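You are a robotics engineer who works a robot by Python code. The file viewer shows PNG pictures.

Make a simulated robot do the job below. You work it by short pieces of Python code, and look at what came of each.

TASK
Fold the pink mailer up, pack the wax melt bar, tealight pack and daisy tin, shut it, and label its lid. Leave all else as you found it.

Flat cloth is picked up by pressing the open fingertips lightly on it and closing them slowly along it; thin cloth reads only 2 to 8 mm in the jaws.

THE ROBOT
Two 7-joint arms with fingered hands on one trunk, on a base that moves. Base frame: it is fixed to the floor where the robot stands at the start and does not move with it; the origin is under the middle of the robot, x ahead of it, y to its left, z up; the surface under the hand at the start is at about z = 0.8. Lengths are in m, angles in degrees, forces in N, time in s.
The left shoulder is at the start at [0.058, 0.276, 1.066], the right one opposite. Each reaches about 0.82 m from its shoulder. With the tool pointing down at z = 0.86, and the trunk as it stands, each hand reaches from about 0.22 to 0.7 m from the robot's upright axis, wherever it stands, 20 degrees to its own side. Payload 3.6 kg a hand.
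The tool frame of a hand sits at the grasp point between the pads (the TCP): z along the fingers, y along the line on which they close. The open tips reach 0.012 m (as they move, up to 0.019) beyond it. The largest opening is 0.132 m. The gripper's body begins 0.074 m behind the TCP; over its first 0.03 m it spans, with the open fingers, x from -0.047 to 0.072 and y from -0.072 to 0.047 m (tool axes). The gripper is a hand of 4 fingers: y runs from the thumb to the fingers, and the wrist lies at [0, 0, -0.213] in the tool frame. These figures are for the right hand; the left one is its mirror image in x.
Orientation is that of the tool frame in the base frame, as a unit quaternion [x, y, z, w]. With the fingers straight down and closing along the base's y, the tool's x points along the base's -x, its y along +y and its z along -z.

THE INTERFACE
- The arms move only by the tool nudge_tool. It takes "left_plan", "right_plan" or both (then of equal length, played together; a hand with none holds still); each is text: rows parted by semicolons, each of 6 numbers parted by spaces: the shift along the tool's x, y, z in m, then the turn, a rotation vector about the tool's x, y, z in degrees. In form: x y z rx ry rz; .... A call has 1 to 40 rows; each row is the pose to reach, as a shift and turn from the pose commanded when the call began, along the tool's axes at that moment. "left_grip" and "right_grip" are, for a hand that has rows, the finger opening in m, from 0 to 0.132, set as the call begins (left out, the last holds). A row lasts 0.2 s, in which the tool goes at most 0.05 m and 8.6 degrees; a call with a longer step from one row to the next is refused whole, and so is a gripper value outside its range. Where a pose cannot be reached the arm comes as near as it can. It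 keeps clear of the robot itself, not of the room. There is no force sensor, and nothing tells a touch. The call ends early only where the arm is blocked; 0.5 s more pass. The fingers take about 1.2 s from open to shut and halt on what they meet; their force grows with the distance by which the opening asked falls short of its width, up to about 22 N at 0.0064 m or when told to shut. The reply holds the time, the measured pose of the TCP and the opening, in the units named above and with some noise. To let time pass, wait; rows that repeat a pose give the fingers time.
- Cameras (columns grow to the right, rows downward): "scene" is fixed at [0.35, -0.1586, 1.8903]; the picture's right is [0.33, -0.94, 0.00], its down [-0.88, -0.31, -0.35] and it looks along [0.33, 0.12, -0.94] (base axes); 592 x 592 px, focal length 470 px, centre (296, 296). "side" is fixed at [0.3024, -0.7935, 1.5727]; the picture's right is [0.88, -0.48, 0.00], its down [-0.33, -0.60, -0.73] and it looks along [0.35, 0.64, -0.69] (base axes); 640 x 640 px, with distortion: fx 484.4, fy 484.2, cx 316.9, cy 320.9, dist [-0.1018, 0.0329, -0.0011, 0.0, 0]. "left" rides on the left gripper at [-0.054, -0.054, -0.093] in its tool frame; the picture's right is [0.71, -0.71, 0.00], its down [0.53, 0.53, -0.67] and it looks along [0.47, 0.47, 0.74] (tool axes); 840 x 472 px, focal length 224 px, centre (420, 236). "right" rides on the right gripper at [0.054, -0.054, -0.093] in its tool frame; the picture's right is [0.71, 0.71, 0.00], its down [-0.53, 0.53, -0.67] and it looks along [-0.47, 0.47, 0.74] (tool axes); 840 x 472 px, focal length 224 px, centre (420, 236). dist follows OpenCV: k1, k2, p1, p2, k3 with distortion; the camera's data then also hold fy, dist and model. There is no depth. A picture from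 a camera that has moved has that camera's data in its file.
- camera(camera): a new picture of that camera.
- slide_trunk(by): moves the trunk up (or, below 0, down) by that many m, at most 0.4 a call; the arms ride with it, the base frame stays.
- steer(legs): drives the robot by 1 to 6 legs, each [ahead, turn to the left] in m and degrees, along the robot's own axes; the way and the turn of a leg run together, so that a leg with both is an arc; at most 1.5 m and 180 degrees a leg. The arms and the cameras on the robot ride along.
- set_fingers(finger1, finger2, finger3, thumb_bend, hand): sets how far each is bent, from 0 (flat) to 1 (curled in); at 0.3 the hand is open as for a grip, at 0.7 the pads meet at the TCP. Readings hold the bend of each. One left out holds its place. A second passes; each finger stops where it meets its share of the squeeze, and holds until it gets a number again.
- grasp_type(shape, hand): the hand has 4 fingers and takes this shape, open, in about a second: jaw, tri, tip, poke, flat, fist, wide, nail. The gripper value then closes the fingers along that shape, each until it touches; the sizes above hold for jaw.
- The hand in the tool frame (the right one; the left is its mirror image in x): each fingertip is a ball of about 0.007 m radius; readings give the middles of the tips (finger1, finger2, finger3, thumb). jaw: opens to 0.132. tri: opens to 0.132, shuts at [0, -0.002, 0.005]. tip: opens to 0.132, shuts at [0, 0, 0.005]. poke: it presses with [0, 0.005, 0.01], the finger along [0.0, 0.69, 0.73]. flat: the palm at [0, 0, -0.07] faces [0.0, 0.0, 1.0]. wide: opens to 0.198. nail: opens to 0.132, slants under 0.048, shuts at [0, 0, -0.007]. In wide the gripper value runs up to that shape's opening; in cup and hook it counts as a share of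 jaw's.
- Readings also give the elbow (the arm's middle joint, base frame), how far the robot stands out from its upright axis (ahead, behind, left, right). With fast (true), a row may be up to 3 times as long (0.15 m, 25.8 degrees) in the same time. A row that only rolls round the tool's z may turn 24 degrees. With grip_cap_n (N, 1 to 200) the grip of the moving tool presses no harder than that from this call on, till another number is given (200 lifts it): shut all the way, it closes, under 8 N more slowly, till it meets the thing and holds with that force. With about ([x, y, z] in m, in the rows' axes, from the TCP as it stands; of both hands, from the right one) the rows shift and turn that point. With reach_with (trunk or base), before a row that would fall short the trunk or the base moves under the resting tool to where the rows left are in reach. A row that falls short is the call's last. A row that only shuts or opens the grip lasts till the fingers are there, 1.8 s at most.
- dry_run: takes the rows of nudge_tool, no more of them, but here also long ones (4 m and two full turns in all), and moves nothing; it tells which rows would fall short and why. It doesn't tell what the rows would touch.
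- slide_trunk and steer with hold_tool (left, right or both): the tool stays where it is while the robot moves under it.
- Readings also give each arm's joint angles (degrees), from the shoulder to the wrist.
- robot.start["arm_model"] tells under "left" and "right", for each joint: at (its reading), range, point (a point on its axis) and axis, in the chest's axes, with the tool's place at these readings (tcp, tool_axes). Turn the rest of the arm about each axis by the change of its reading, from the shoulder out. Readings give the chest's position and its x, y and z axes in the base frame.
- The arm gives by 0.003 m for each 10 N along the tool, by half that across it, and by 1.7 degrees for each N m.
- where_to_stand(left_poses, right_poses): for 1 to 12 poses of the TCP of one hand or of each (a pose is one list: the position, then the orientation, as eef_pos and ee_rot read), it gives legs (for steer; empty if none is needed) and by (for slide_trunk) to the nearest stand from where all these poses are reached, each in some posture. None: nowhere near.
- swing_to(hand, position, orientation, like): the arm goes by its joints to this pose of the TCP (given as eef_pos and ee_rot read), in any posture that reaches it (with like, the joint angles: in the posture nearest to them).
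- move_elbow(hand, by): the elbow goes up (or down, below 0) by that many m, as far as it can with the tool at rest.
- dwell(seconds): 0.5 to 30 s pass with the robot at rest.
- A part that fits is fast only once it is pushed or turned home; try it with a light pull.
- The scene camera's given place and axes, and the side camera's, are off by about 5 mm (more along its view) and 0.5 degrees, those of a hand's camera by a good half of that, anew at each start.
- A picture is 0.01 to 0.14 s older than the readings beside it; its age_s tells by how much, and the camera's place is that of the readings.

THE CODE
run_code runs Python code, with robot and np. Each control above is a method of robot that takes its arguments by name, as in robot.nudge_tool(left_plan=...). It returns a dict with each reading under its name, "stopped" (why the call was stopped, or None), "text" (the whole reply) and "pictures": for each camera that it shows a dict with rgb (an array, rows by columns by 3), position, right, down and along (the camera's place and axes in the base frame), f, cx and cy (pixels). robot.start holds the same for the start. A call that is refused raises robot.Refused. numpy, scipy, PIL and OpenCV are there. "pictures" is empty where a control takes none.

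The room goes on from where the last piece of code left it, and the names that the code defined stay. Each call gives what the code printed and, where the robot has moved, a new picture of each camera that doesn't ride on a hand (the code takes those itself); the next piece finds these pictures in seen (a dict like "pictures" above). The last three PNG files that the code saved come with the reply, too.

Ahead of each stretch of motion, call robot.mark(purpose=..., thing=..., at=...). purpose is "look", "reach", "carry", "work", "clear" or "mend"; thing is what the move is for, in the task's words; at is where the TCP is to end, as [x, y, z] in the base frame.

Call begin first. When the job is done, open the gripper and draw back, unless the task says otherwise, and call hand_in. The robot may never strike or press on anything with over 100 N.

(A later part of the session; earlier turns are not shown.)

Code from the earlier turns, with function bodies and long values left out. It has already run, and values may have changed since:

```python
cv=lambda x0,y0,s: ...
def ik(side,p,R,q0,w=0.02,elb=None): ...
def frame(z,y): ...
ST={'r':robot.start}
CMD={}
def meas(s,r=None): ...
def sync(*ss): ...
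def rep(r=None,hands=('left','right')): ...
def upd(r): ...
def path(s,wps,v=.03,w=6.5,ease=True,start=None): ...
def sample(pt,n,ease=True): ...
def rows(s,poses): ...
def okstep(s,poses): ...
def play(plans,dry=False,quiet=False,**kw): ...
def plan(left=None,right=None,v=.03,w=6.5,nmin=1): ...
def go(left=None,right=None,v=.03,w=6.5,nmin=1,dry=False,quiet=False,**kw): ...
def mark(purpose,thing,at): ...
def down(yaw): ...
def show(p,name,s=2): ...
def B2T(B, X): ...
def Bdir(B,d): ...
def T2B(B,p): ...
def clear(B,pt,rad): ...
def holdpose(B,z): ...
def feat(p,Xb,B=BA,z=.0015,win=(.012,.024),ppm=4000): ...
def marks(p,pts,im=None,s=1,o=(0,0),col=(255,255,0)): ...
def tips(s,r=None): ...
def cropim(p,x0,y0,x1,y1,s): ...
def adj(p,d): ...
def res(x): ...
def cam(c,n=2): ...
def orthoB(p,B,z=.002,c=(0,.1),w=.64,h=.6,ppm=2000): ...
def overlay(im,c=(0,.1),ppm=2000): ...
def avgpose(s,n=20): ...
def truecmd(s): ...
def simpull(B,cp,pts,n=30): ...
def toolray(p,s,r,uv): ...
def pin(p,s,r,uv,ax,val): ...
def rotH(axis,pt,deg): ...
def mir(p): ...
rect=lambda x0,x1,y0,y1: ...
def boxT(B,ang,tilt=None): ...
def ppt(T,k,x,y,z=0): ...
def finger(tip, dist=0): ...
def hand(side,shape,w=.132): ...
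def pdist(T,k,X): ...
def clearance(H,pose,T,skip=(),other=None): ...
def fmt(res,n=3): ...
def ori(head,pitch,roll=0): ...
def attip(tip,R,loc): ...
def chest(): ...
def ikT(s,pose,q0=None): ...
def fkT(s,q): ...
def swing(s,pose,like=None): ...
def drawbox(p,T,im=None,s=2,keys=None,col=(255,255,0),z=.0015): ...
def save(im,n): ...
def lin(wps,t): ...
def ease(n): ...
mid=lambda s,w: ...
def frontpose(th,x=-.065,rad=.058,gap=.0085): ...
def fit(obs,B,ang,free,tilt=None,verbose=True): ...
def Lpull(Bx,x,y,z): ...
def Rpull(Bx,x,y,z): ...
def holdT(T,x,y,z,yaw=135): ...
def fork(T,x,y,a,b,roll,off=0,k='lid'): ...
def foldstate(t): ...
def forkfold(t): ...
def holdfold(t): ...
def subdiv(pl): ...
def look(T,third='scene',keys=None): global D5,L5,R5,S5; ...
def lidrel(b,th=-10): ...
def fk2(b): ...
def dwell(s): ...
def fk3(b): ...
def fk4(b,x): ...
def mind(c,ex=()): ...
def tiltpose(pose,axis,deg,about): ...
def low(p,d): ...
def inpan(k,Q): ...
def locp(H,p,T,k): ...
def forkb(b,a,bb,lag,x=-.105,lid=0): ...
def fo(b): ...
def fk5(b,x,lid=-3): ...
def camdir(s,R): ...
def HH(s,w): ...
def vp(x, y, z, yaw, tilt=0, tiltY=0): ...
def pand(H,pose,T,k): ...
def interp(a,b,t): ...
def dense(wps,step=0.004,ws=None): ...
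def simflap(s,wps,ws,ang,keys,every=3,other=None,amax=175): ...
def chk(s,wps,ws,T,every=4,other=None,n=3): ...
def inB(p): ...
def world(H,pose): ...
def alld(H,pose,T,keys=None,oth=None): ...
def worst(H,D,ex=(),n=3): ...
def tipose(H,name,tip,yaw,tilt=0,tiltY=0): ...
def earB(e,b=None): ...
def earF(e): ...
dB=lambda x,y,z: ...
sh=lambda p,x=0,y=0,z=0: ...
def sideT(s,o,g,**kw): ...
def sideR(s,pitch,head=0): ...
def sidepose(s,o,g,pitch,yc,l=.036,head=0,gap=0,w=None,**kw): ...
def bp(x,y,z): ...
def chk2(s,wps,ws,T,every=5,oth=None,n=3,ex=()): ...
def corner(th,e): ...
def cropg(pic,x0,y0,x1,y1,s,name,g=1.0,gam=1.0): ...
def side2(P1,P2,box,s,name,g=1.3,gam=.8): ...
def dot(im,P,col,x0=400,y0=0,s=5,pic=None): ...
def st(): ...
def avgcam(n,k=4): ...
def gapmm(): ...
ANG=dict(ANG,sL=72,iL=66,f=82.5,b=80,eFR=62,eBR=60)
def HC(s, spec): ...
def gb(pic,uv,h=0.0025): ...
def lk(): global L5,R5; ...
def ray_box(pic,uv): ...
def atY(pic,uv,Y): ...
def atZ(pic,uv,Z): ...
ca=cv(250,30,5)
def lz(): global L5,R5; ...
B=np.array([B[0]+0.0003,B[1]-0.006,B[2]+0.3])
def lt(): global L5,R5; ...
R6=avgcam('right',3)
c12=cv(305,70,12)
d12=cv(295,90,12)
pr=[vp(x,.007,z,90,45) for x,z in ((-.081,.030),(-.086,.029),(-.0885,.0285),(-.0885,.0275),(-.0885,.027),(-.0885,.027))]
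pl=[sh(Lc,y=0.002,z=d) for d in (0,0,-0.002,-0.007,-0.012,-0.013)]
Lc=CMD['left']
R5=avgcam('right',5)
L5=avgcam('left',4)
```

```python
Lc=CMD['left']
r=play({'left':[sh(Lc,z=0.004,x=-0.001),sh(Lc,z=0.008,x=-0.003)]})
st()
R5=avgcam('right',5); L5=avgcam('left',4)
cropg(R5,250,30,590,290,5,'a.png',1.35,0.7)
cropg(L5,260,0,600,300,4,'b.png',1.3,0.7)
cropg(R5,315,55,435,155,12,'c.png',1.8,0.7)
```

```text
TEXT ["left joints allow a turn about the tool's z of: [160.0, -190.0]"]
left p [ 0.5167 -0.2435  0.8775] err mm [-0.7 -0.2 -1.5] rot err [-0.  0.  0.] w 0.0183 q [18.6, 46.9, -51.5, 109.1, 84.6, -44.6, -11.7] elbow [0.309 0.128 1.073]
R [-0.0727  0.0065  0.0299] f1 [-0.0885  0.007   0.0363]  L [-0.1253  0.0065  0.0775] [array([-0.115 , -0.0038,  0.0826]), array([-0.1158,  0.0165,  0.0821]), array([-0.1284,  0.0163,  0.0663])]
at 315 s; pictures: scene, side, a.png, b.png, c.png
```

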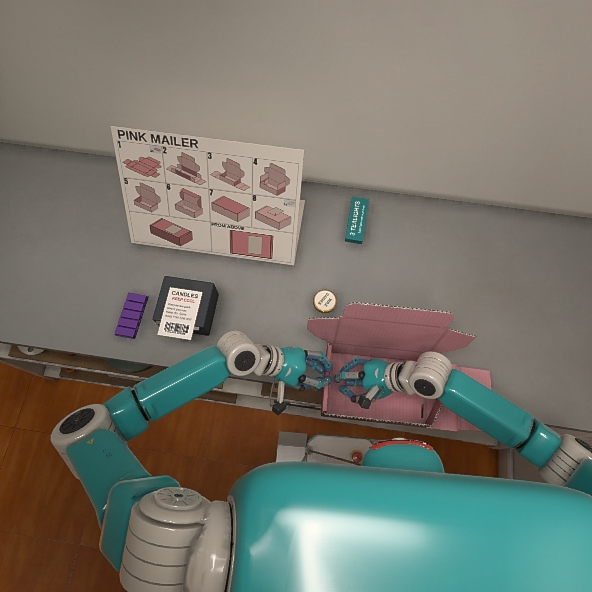

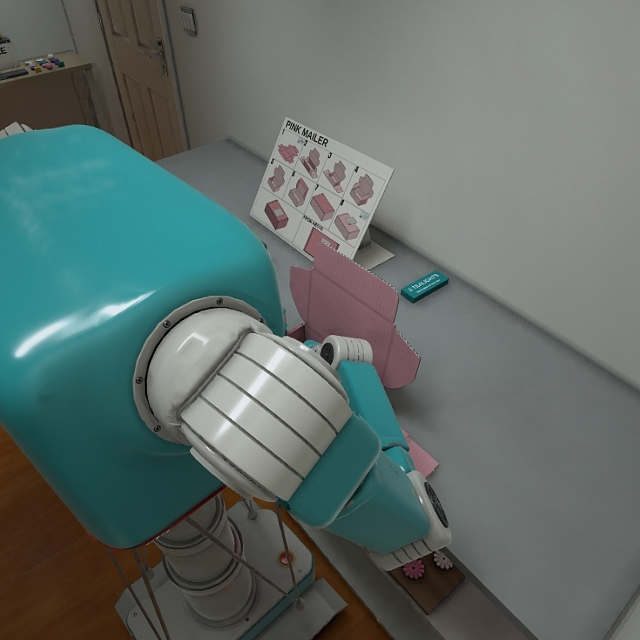

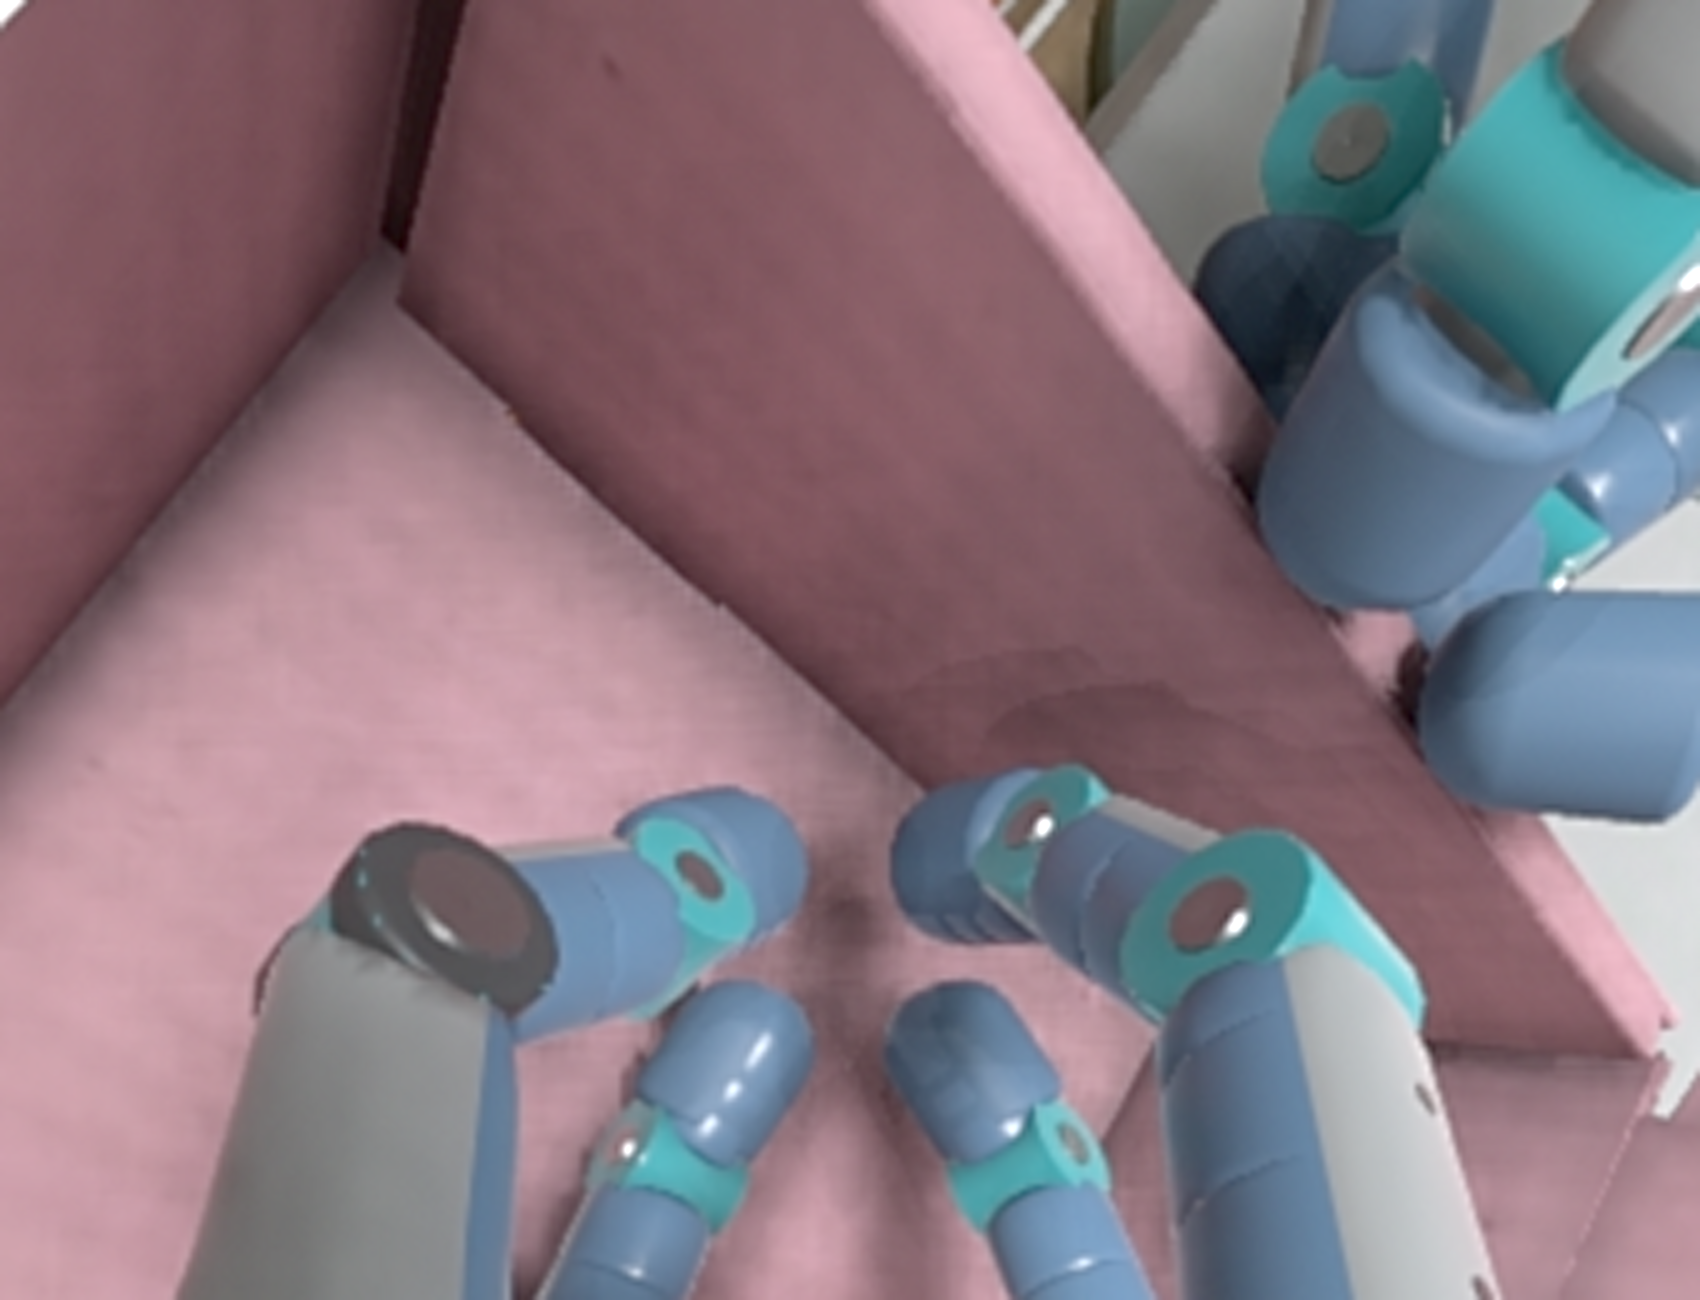

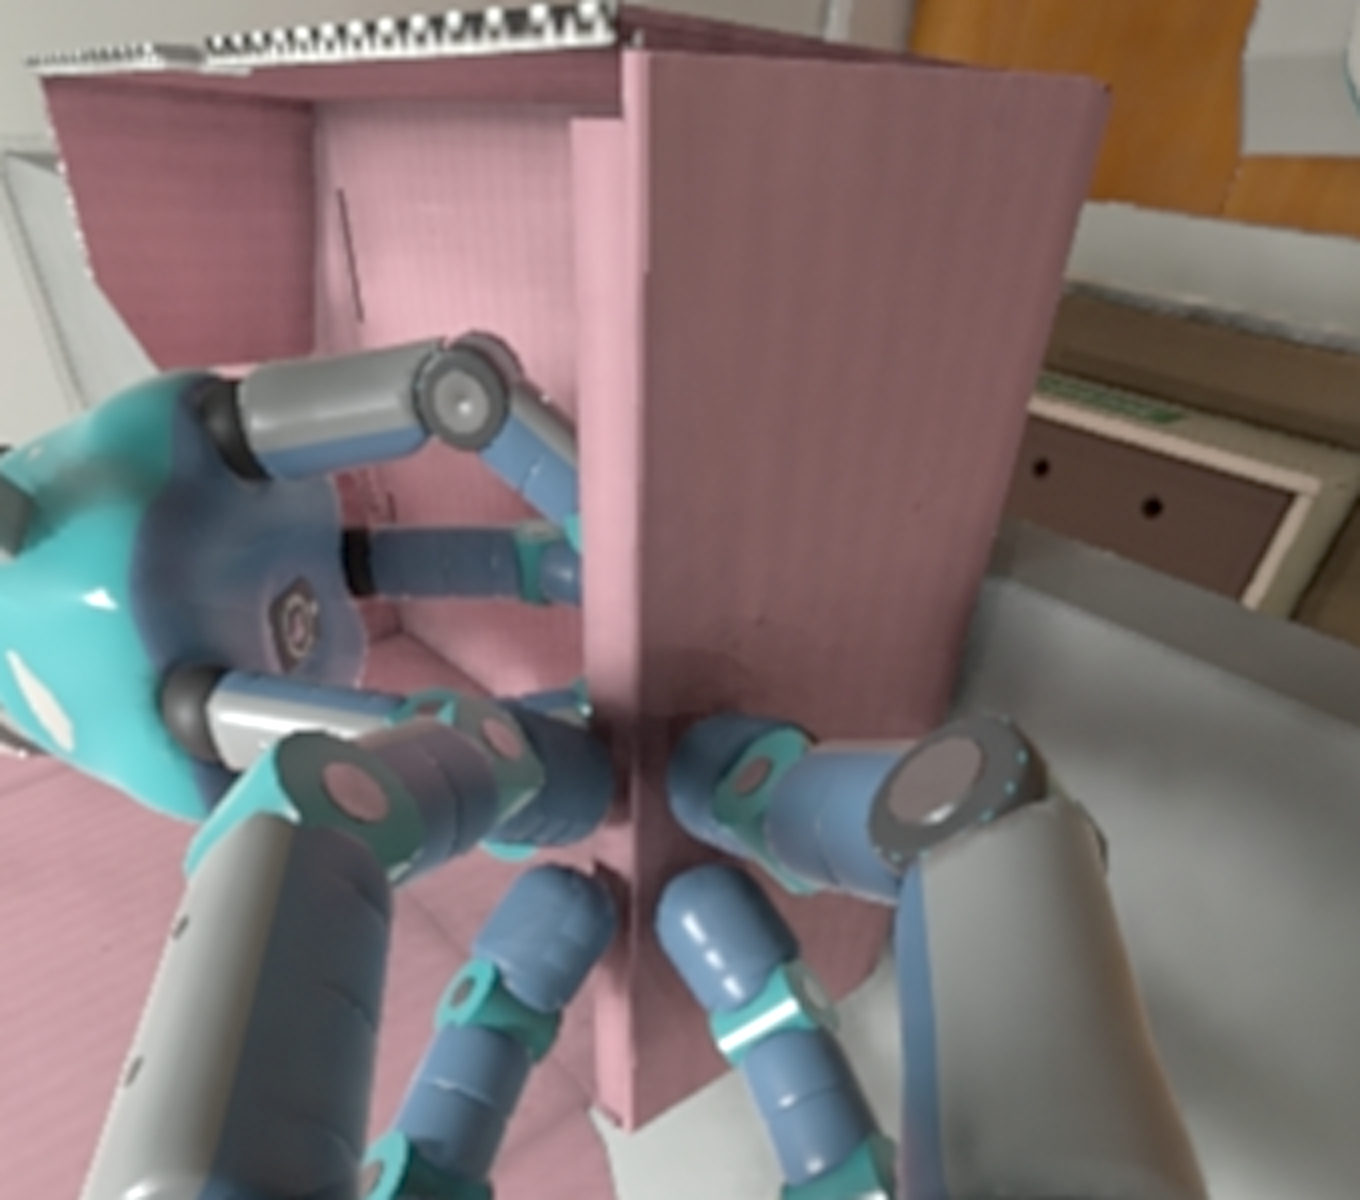

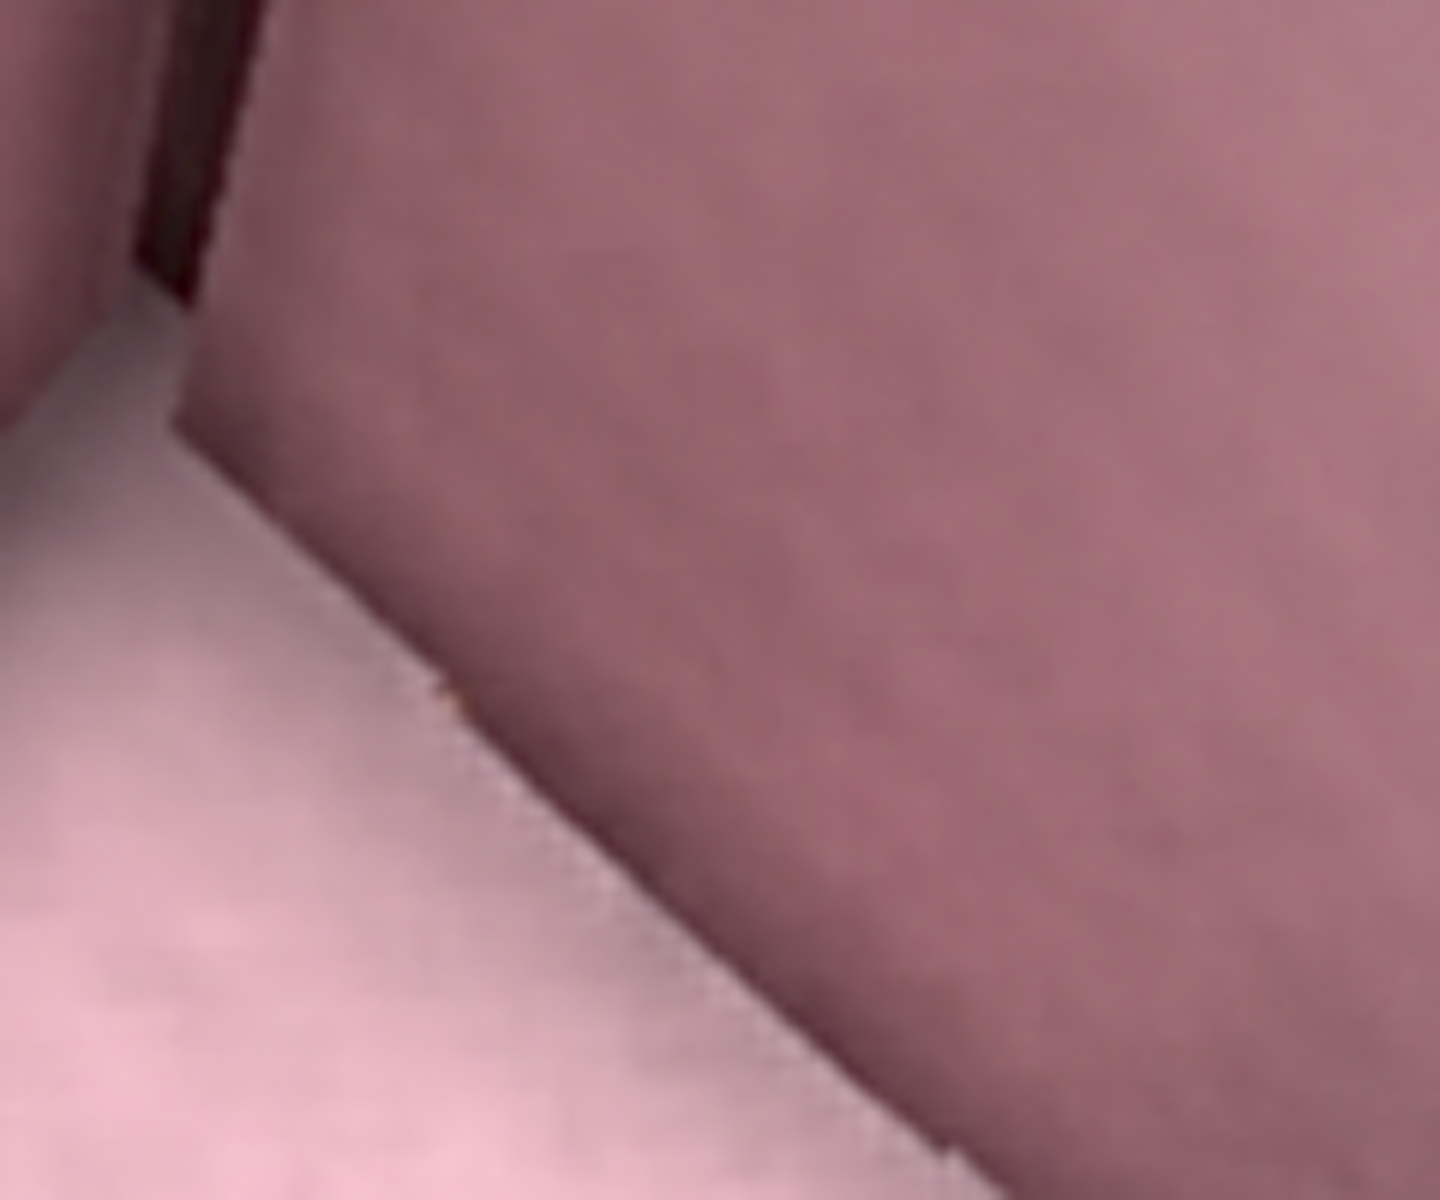

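```python
Lc=CMD['left']
r=play({'left':[sh(Lc,z=-0.002),sh(Lc,z=-0.002,x=-0.001),sh(Lc,z=0.0,x=-0.004)]},left_grip=0.045)
st()
R5=avgcam('right',5); L5=avgcam('left',4)
cropg(R5,250,30,590,290,5,'a.png',1.35,0.7)
cropg(L5,260,0,600,300,4,'b.png',1.3,0.7)
cropg(R5,315,55,435,155,12,'c.png',1.8,0.7)
```

```text
TEXT ["left joints allow a turn about the tool's z of: [160.0, -190.0]"]
left p [ 0.5164 -0.2404  0.8779] err mm [-0.8 -1.1 -1.1] rot err [-0.  -0.  -0.1] w 0.0439 q [18.4, 47.3, -51.2, 109.1, 85.3, -44.7, -12.4] elbow [0.307 0.13  1.072]
R [-0.0727  0.0064  0.0298] f1 [-0.0885  0.0069  0.0362]  L [-0.1284  0.0064  0.0779] [array([-0.1107, -0.0135,  0.0899]), array([-0.1124,  0.0279,  0.0908]), array([-0.1377,  0.0259,  0.0588])]
at 316 s; pictures: scene, side, a.png, b.png, c.png
```

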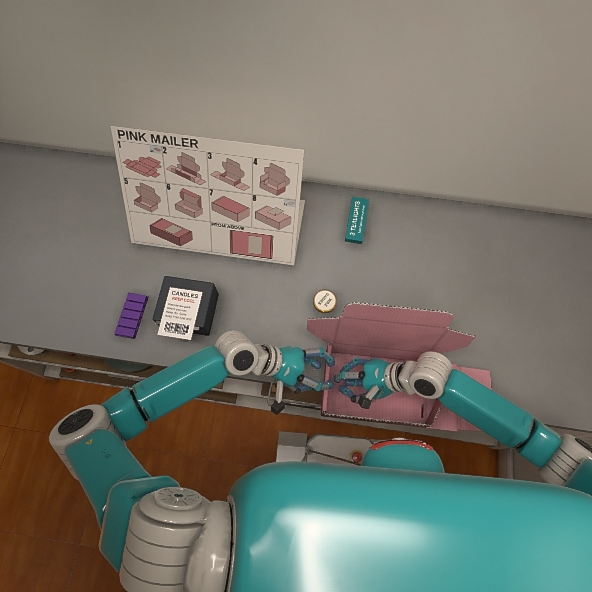

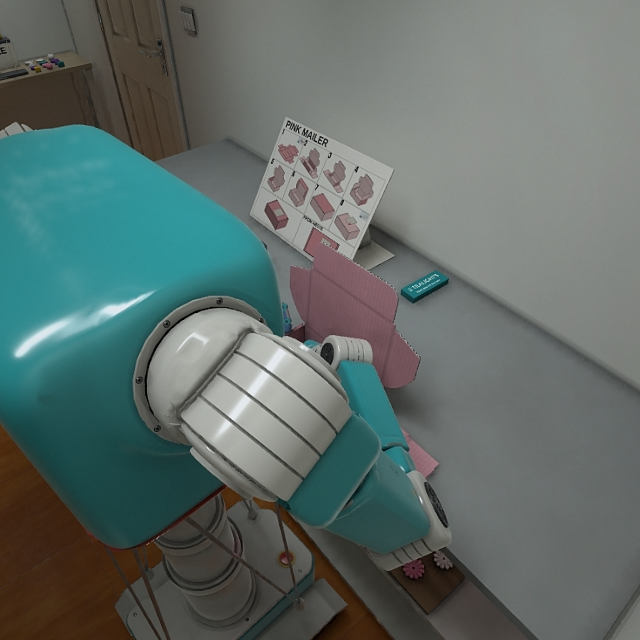

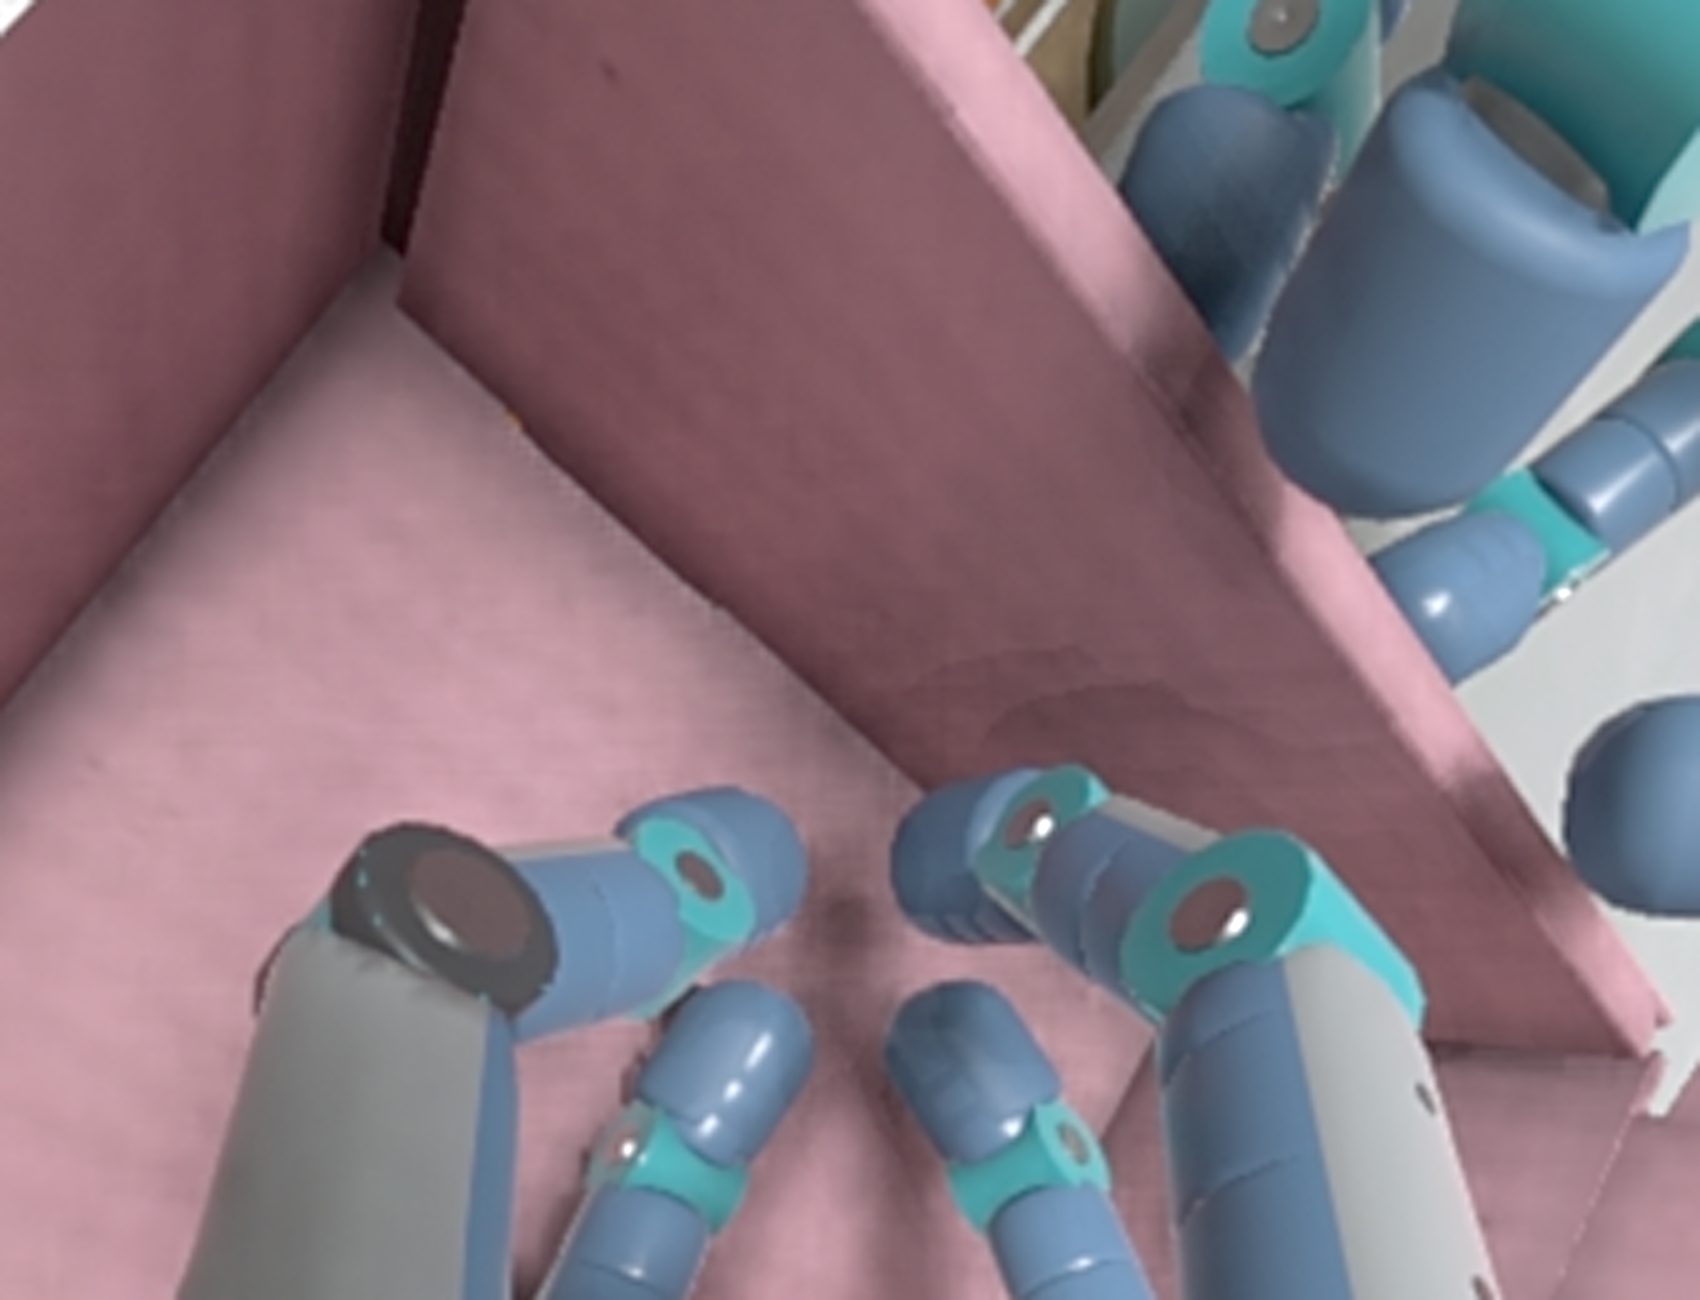

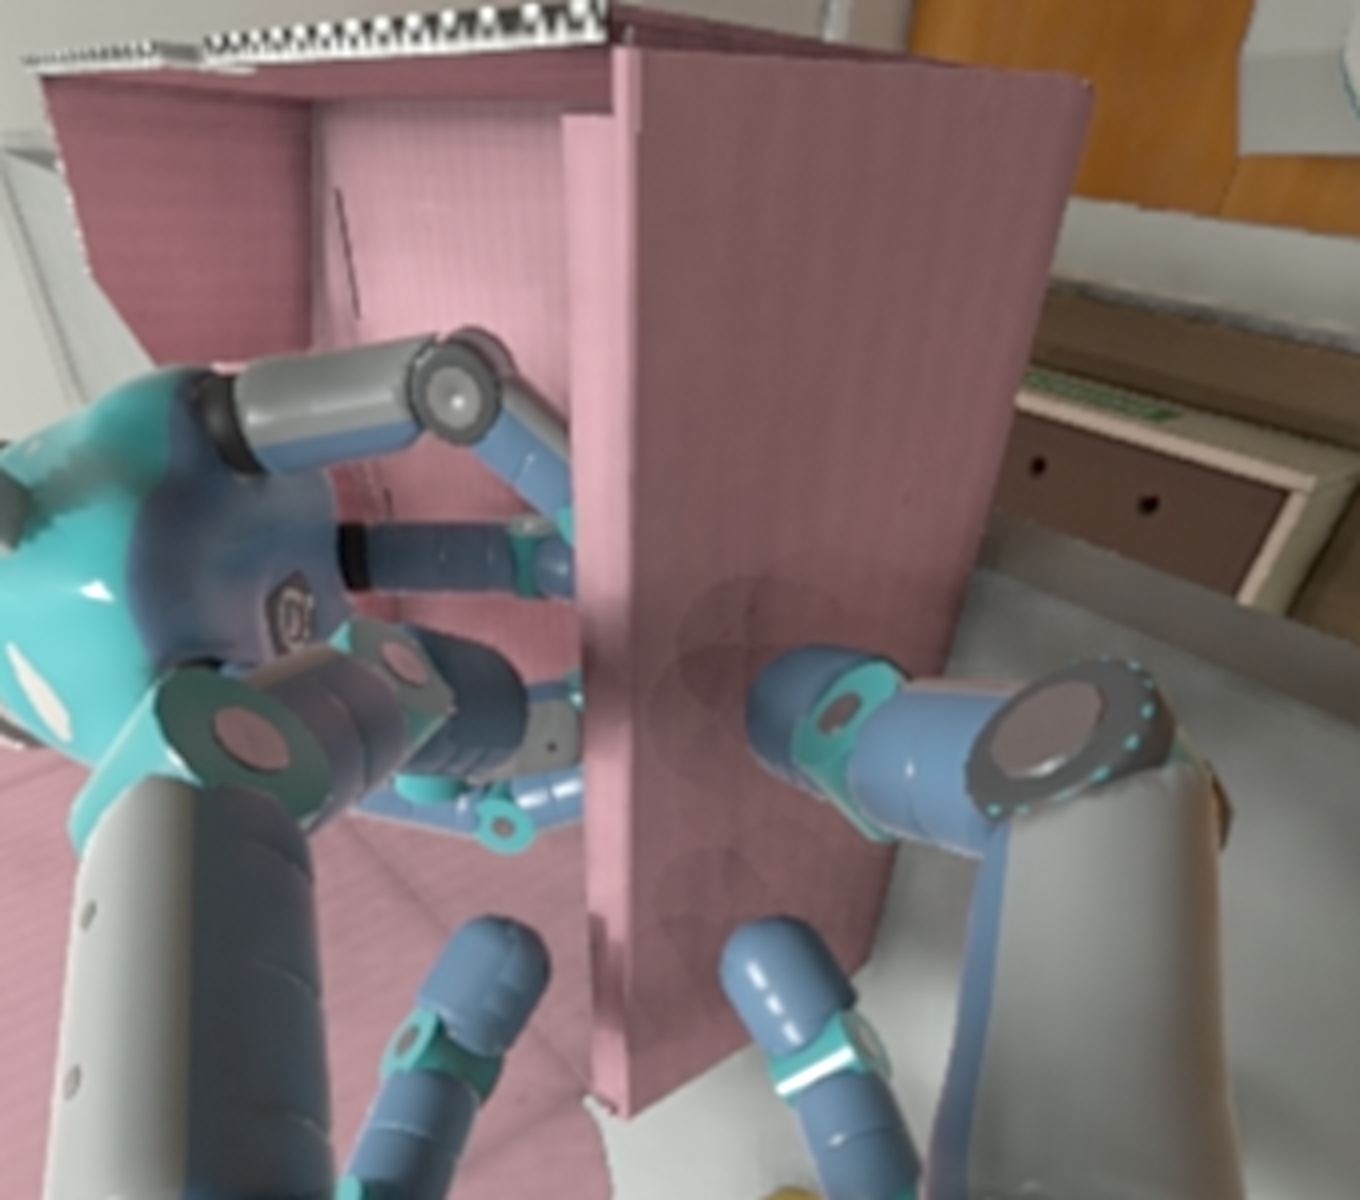

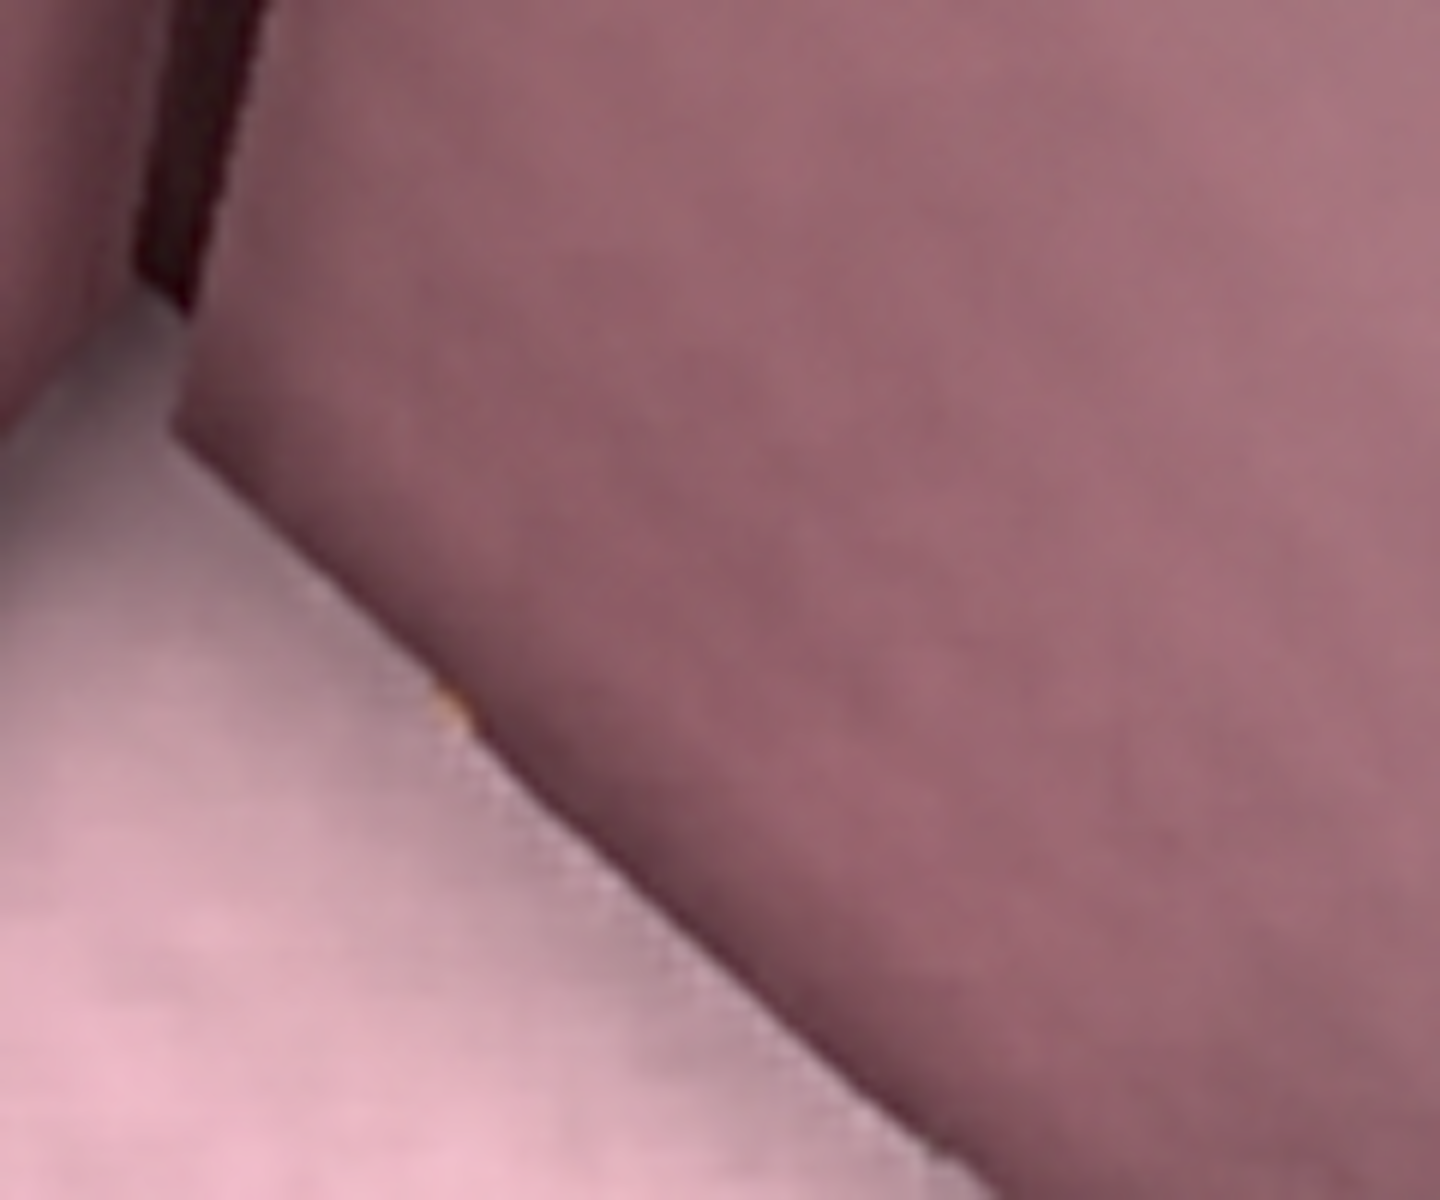

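```python
ANG.update(f=86.5,b=84,oL=90,sL=90,iL=90,eFR=70,eBR=72)
T=boxT(B,ANG); look(T)
def desc(pose):
    p,R=pose; Rm=R.as_matrix() if hasattr(R,'as_matrix') else R
    ax=[np.round(inB(p+Rm[:,i])-inB(p),2) for i in range(3)]
    return np.round(inB(p),3),ax
for (o,g,pt) in ((3,2,7),(12,9,11),(26,20,20),(45,36,36),(62,19,46),(76,23,58)):
    for s in ('left','right'):
        try:
            P,T_,tp=sidepose(s,o,g,pt,-0.05)
            print(s,(o,g,pt),desc(P),[np.round(inB(t),3) for t in tp])
        except Exception as e: print(e)
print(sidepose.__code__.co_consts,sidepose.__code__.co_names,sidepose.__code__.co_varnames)
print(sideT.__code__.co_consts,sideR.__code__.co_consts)
```

```text
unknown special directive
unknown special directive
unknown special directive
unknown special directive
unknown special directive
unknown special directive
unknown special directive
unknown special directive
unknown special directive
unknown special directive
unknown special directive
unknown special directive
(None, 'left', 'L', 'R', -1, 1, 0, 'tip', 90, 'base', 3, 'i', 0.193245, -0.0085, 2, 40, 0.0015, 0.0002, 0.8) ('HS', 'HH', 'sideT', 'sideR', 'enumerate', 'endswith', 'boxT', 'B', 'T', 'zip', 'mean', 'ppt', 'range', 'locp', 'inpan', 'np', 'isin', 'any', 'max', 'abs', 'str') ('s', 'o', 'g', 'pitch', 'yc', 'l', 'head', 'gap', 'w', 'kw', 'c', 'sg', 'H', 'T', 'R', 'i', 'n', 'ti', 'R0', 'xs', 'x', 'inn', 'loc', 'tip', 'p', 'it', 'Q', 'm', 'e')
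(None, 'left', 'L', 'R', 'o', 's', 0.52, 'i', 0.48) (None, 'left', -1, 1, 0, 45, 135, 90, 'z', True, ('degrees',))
at 316 s; pictures: a.png, b.png, c.png
```

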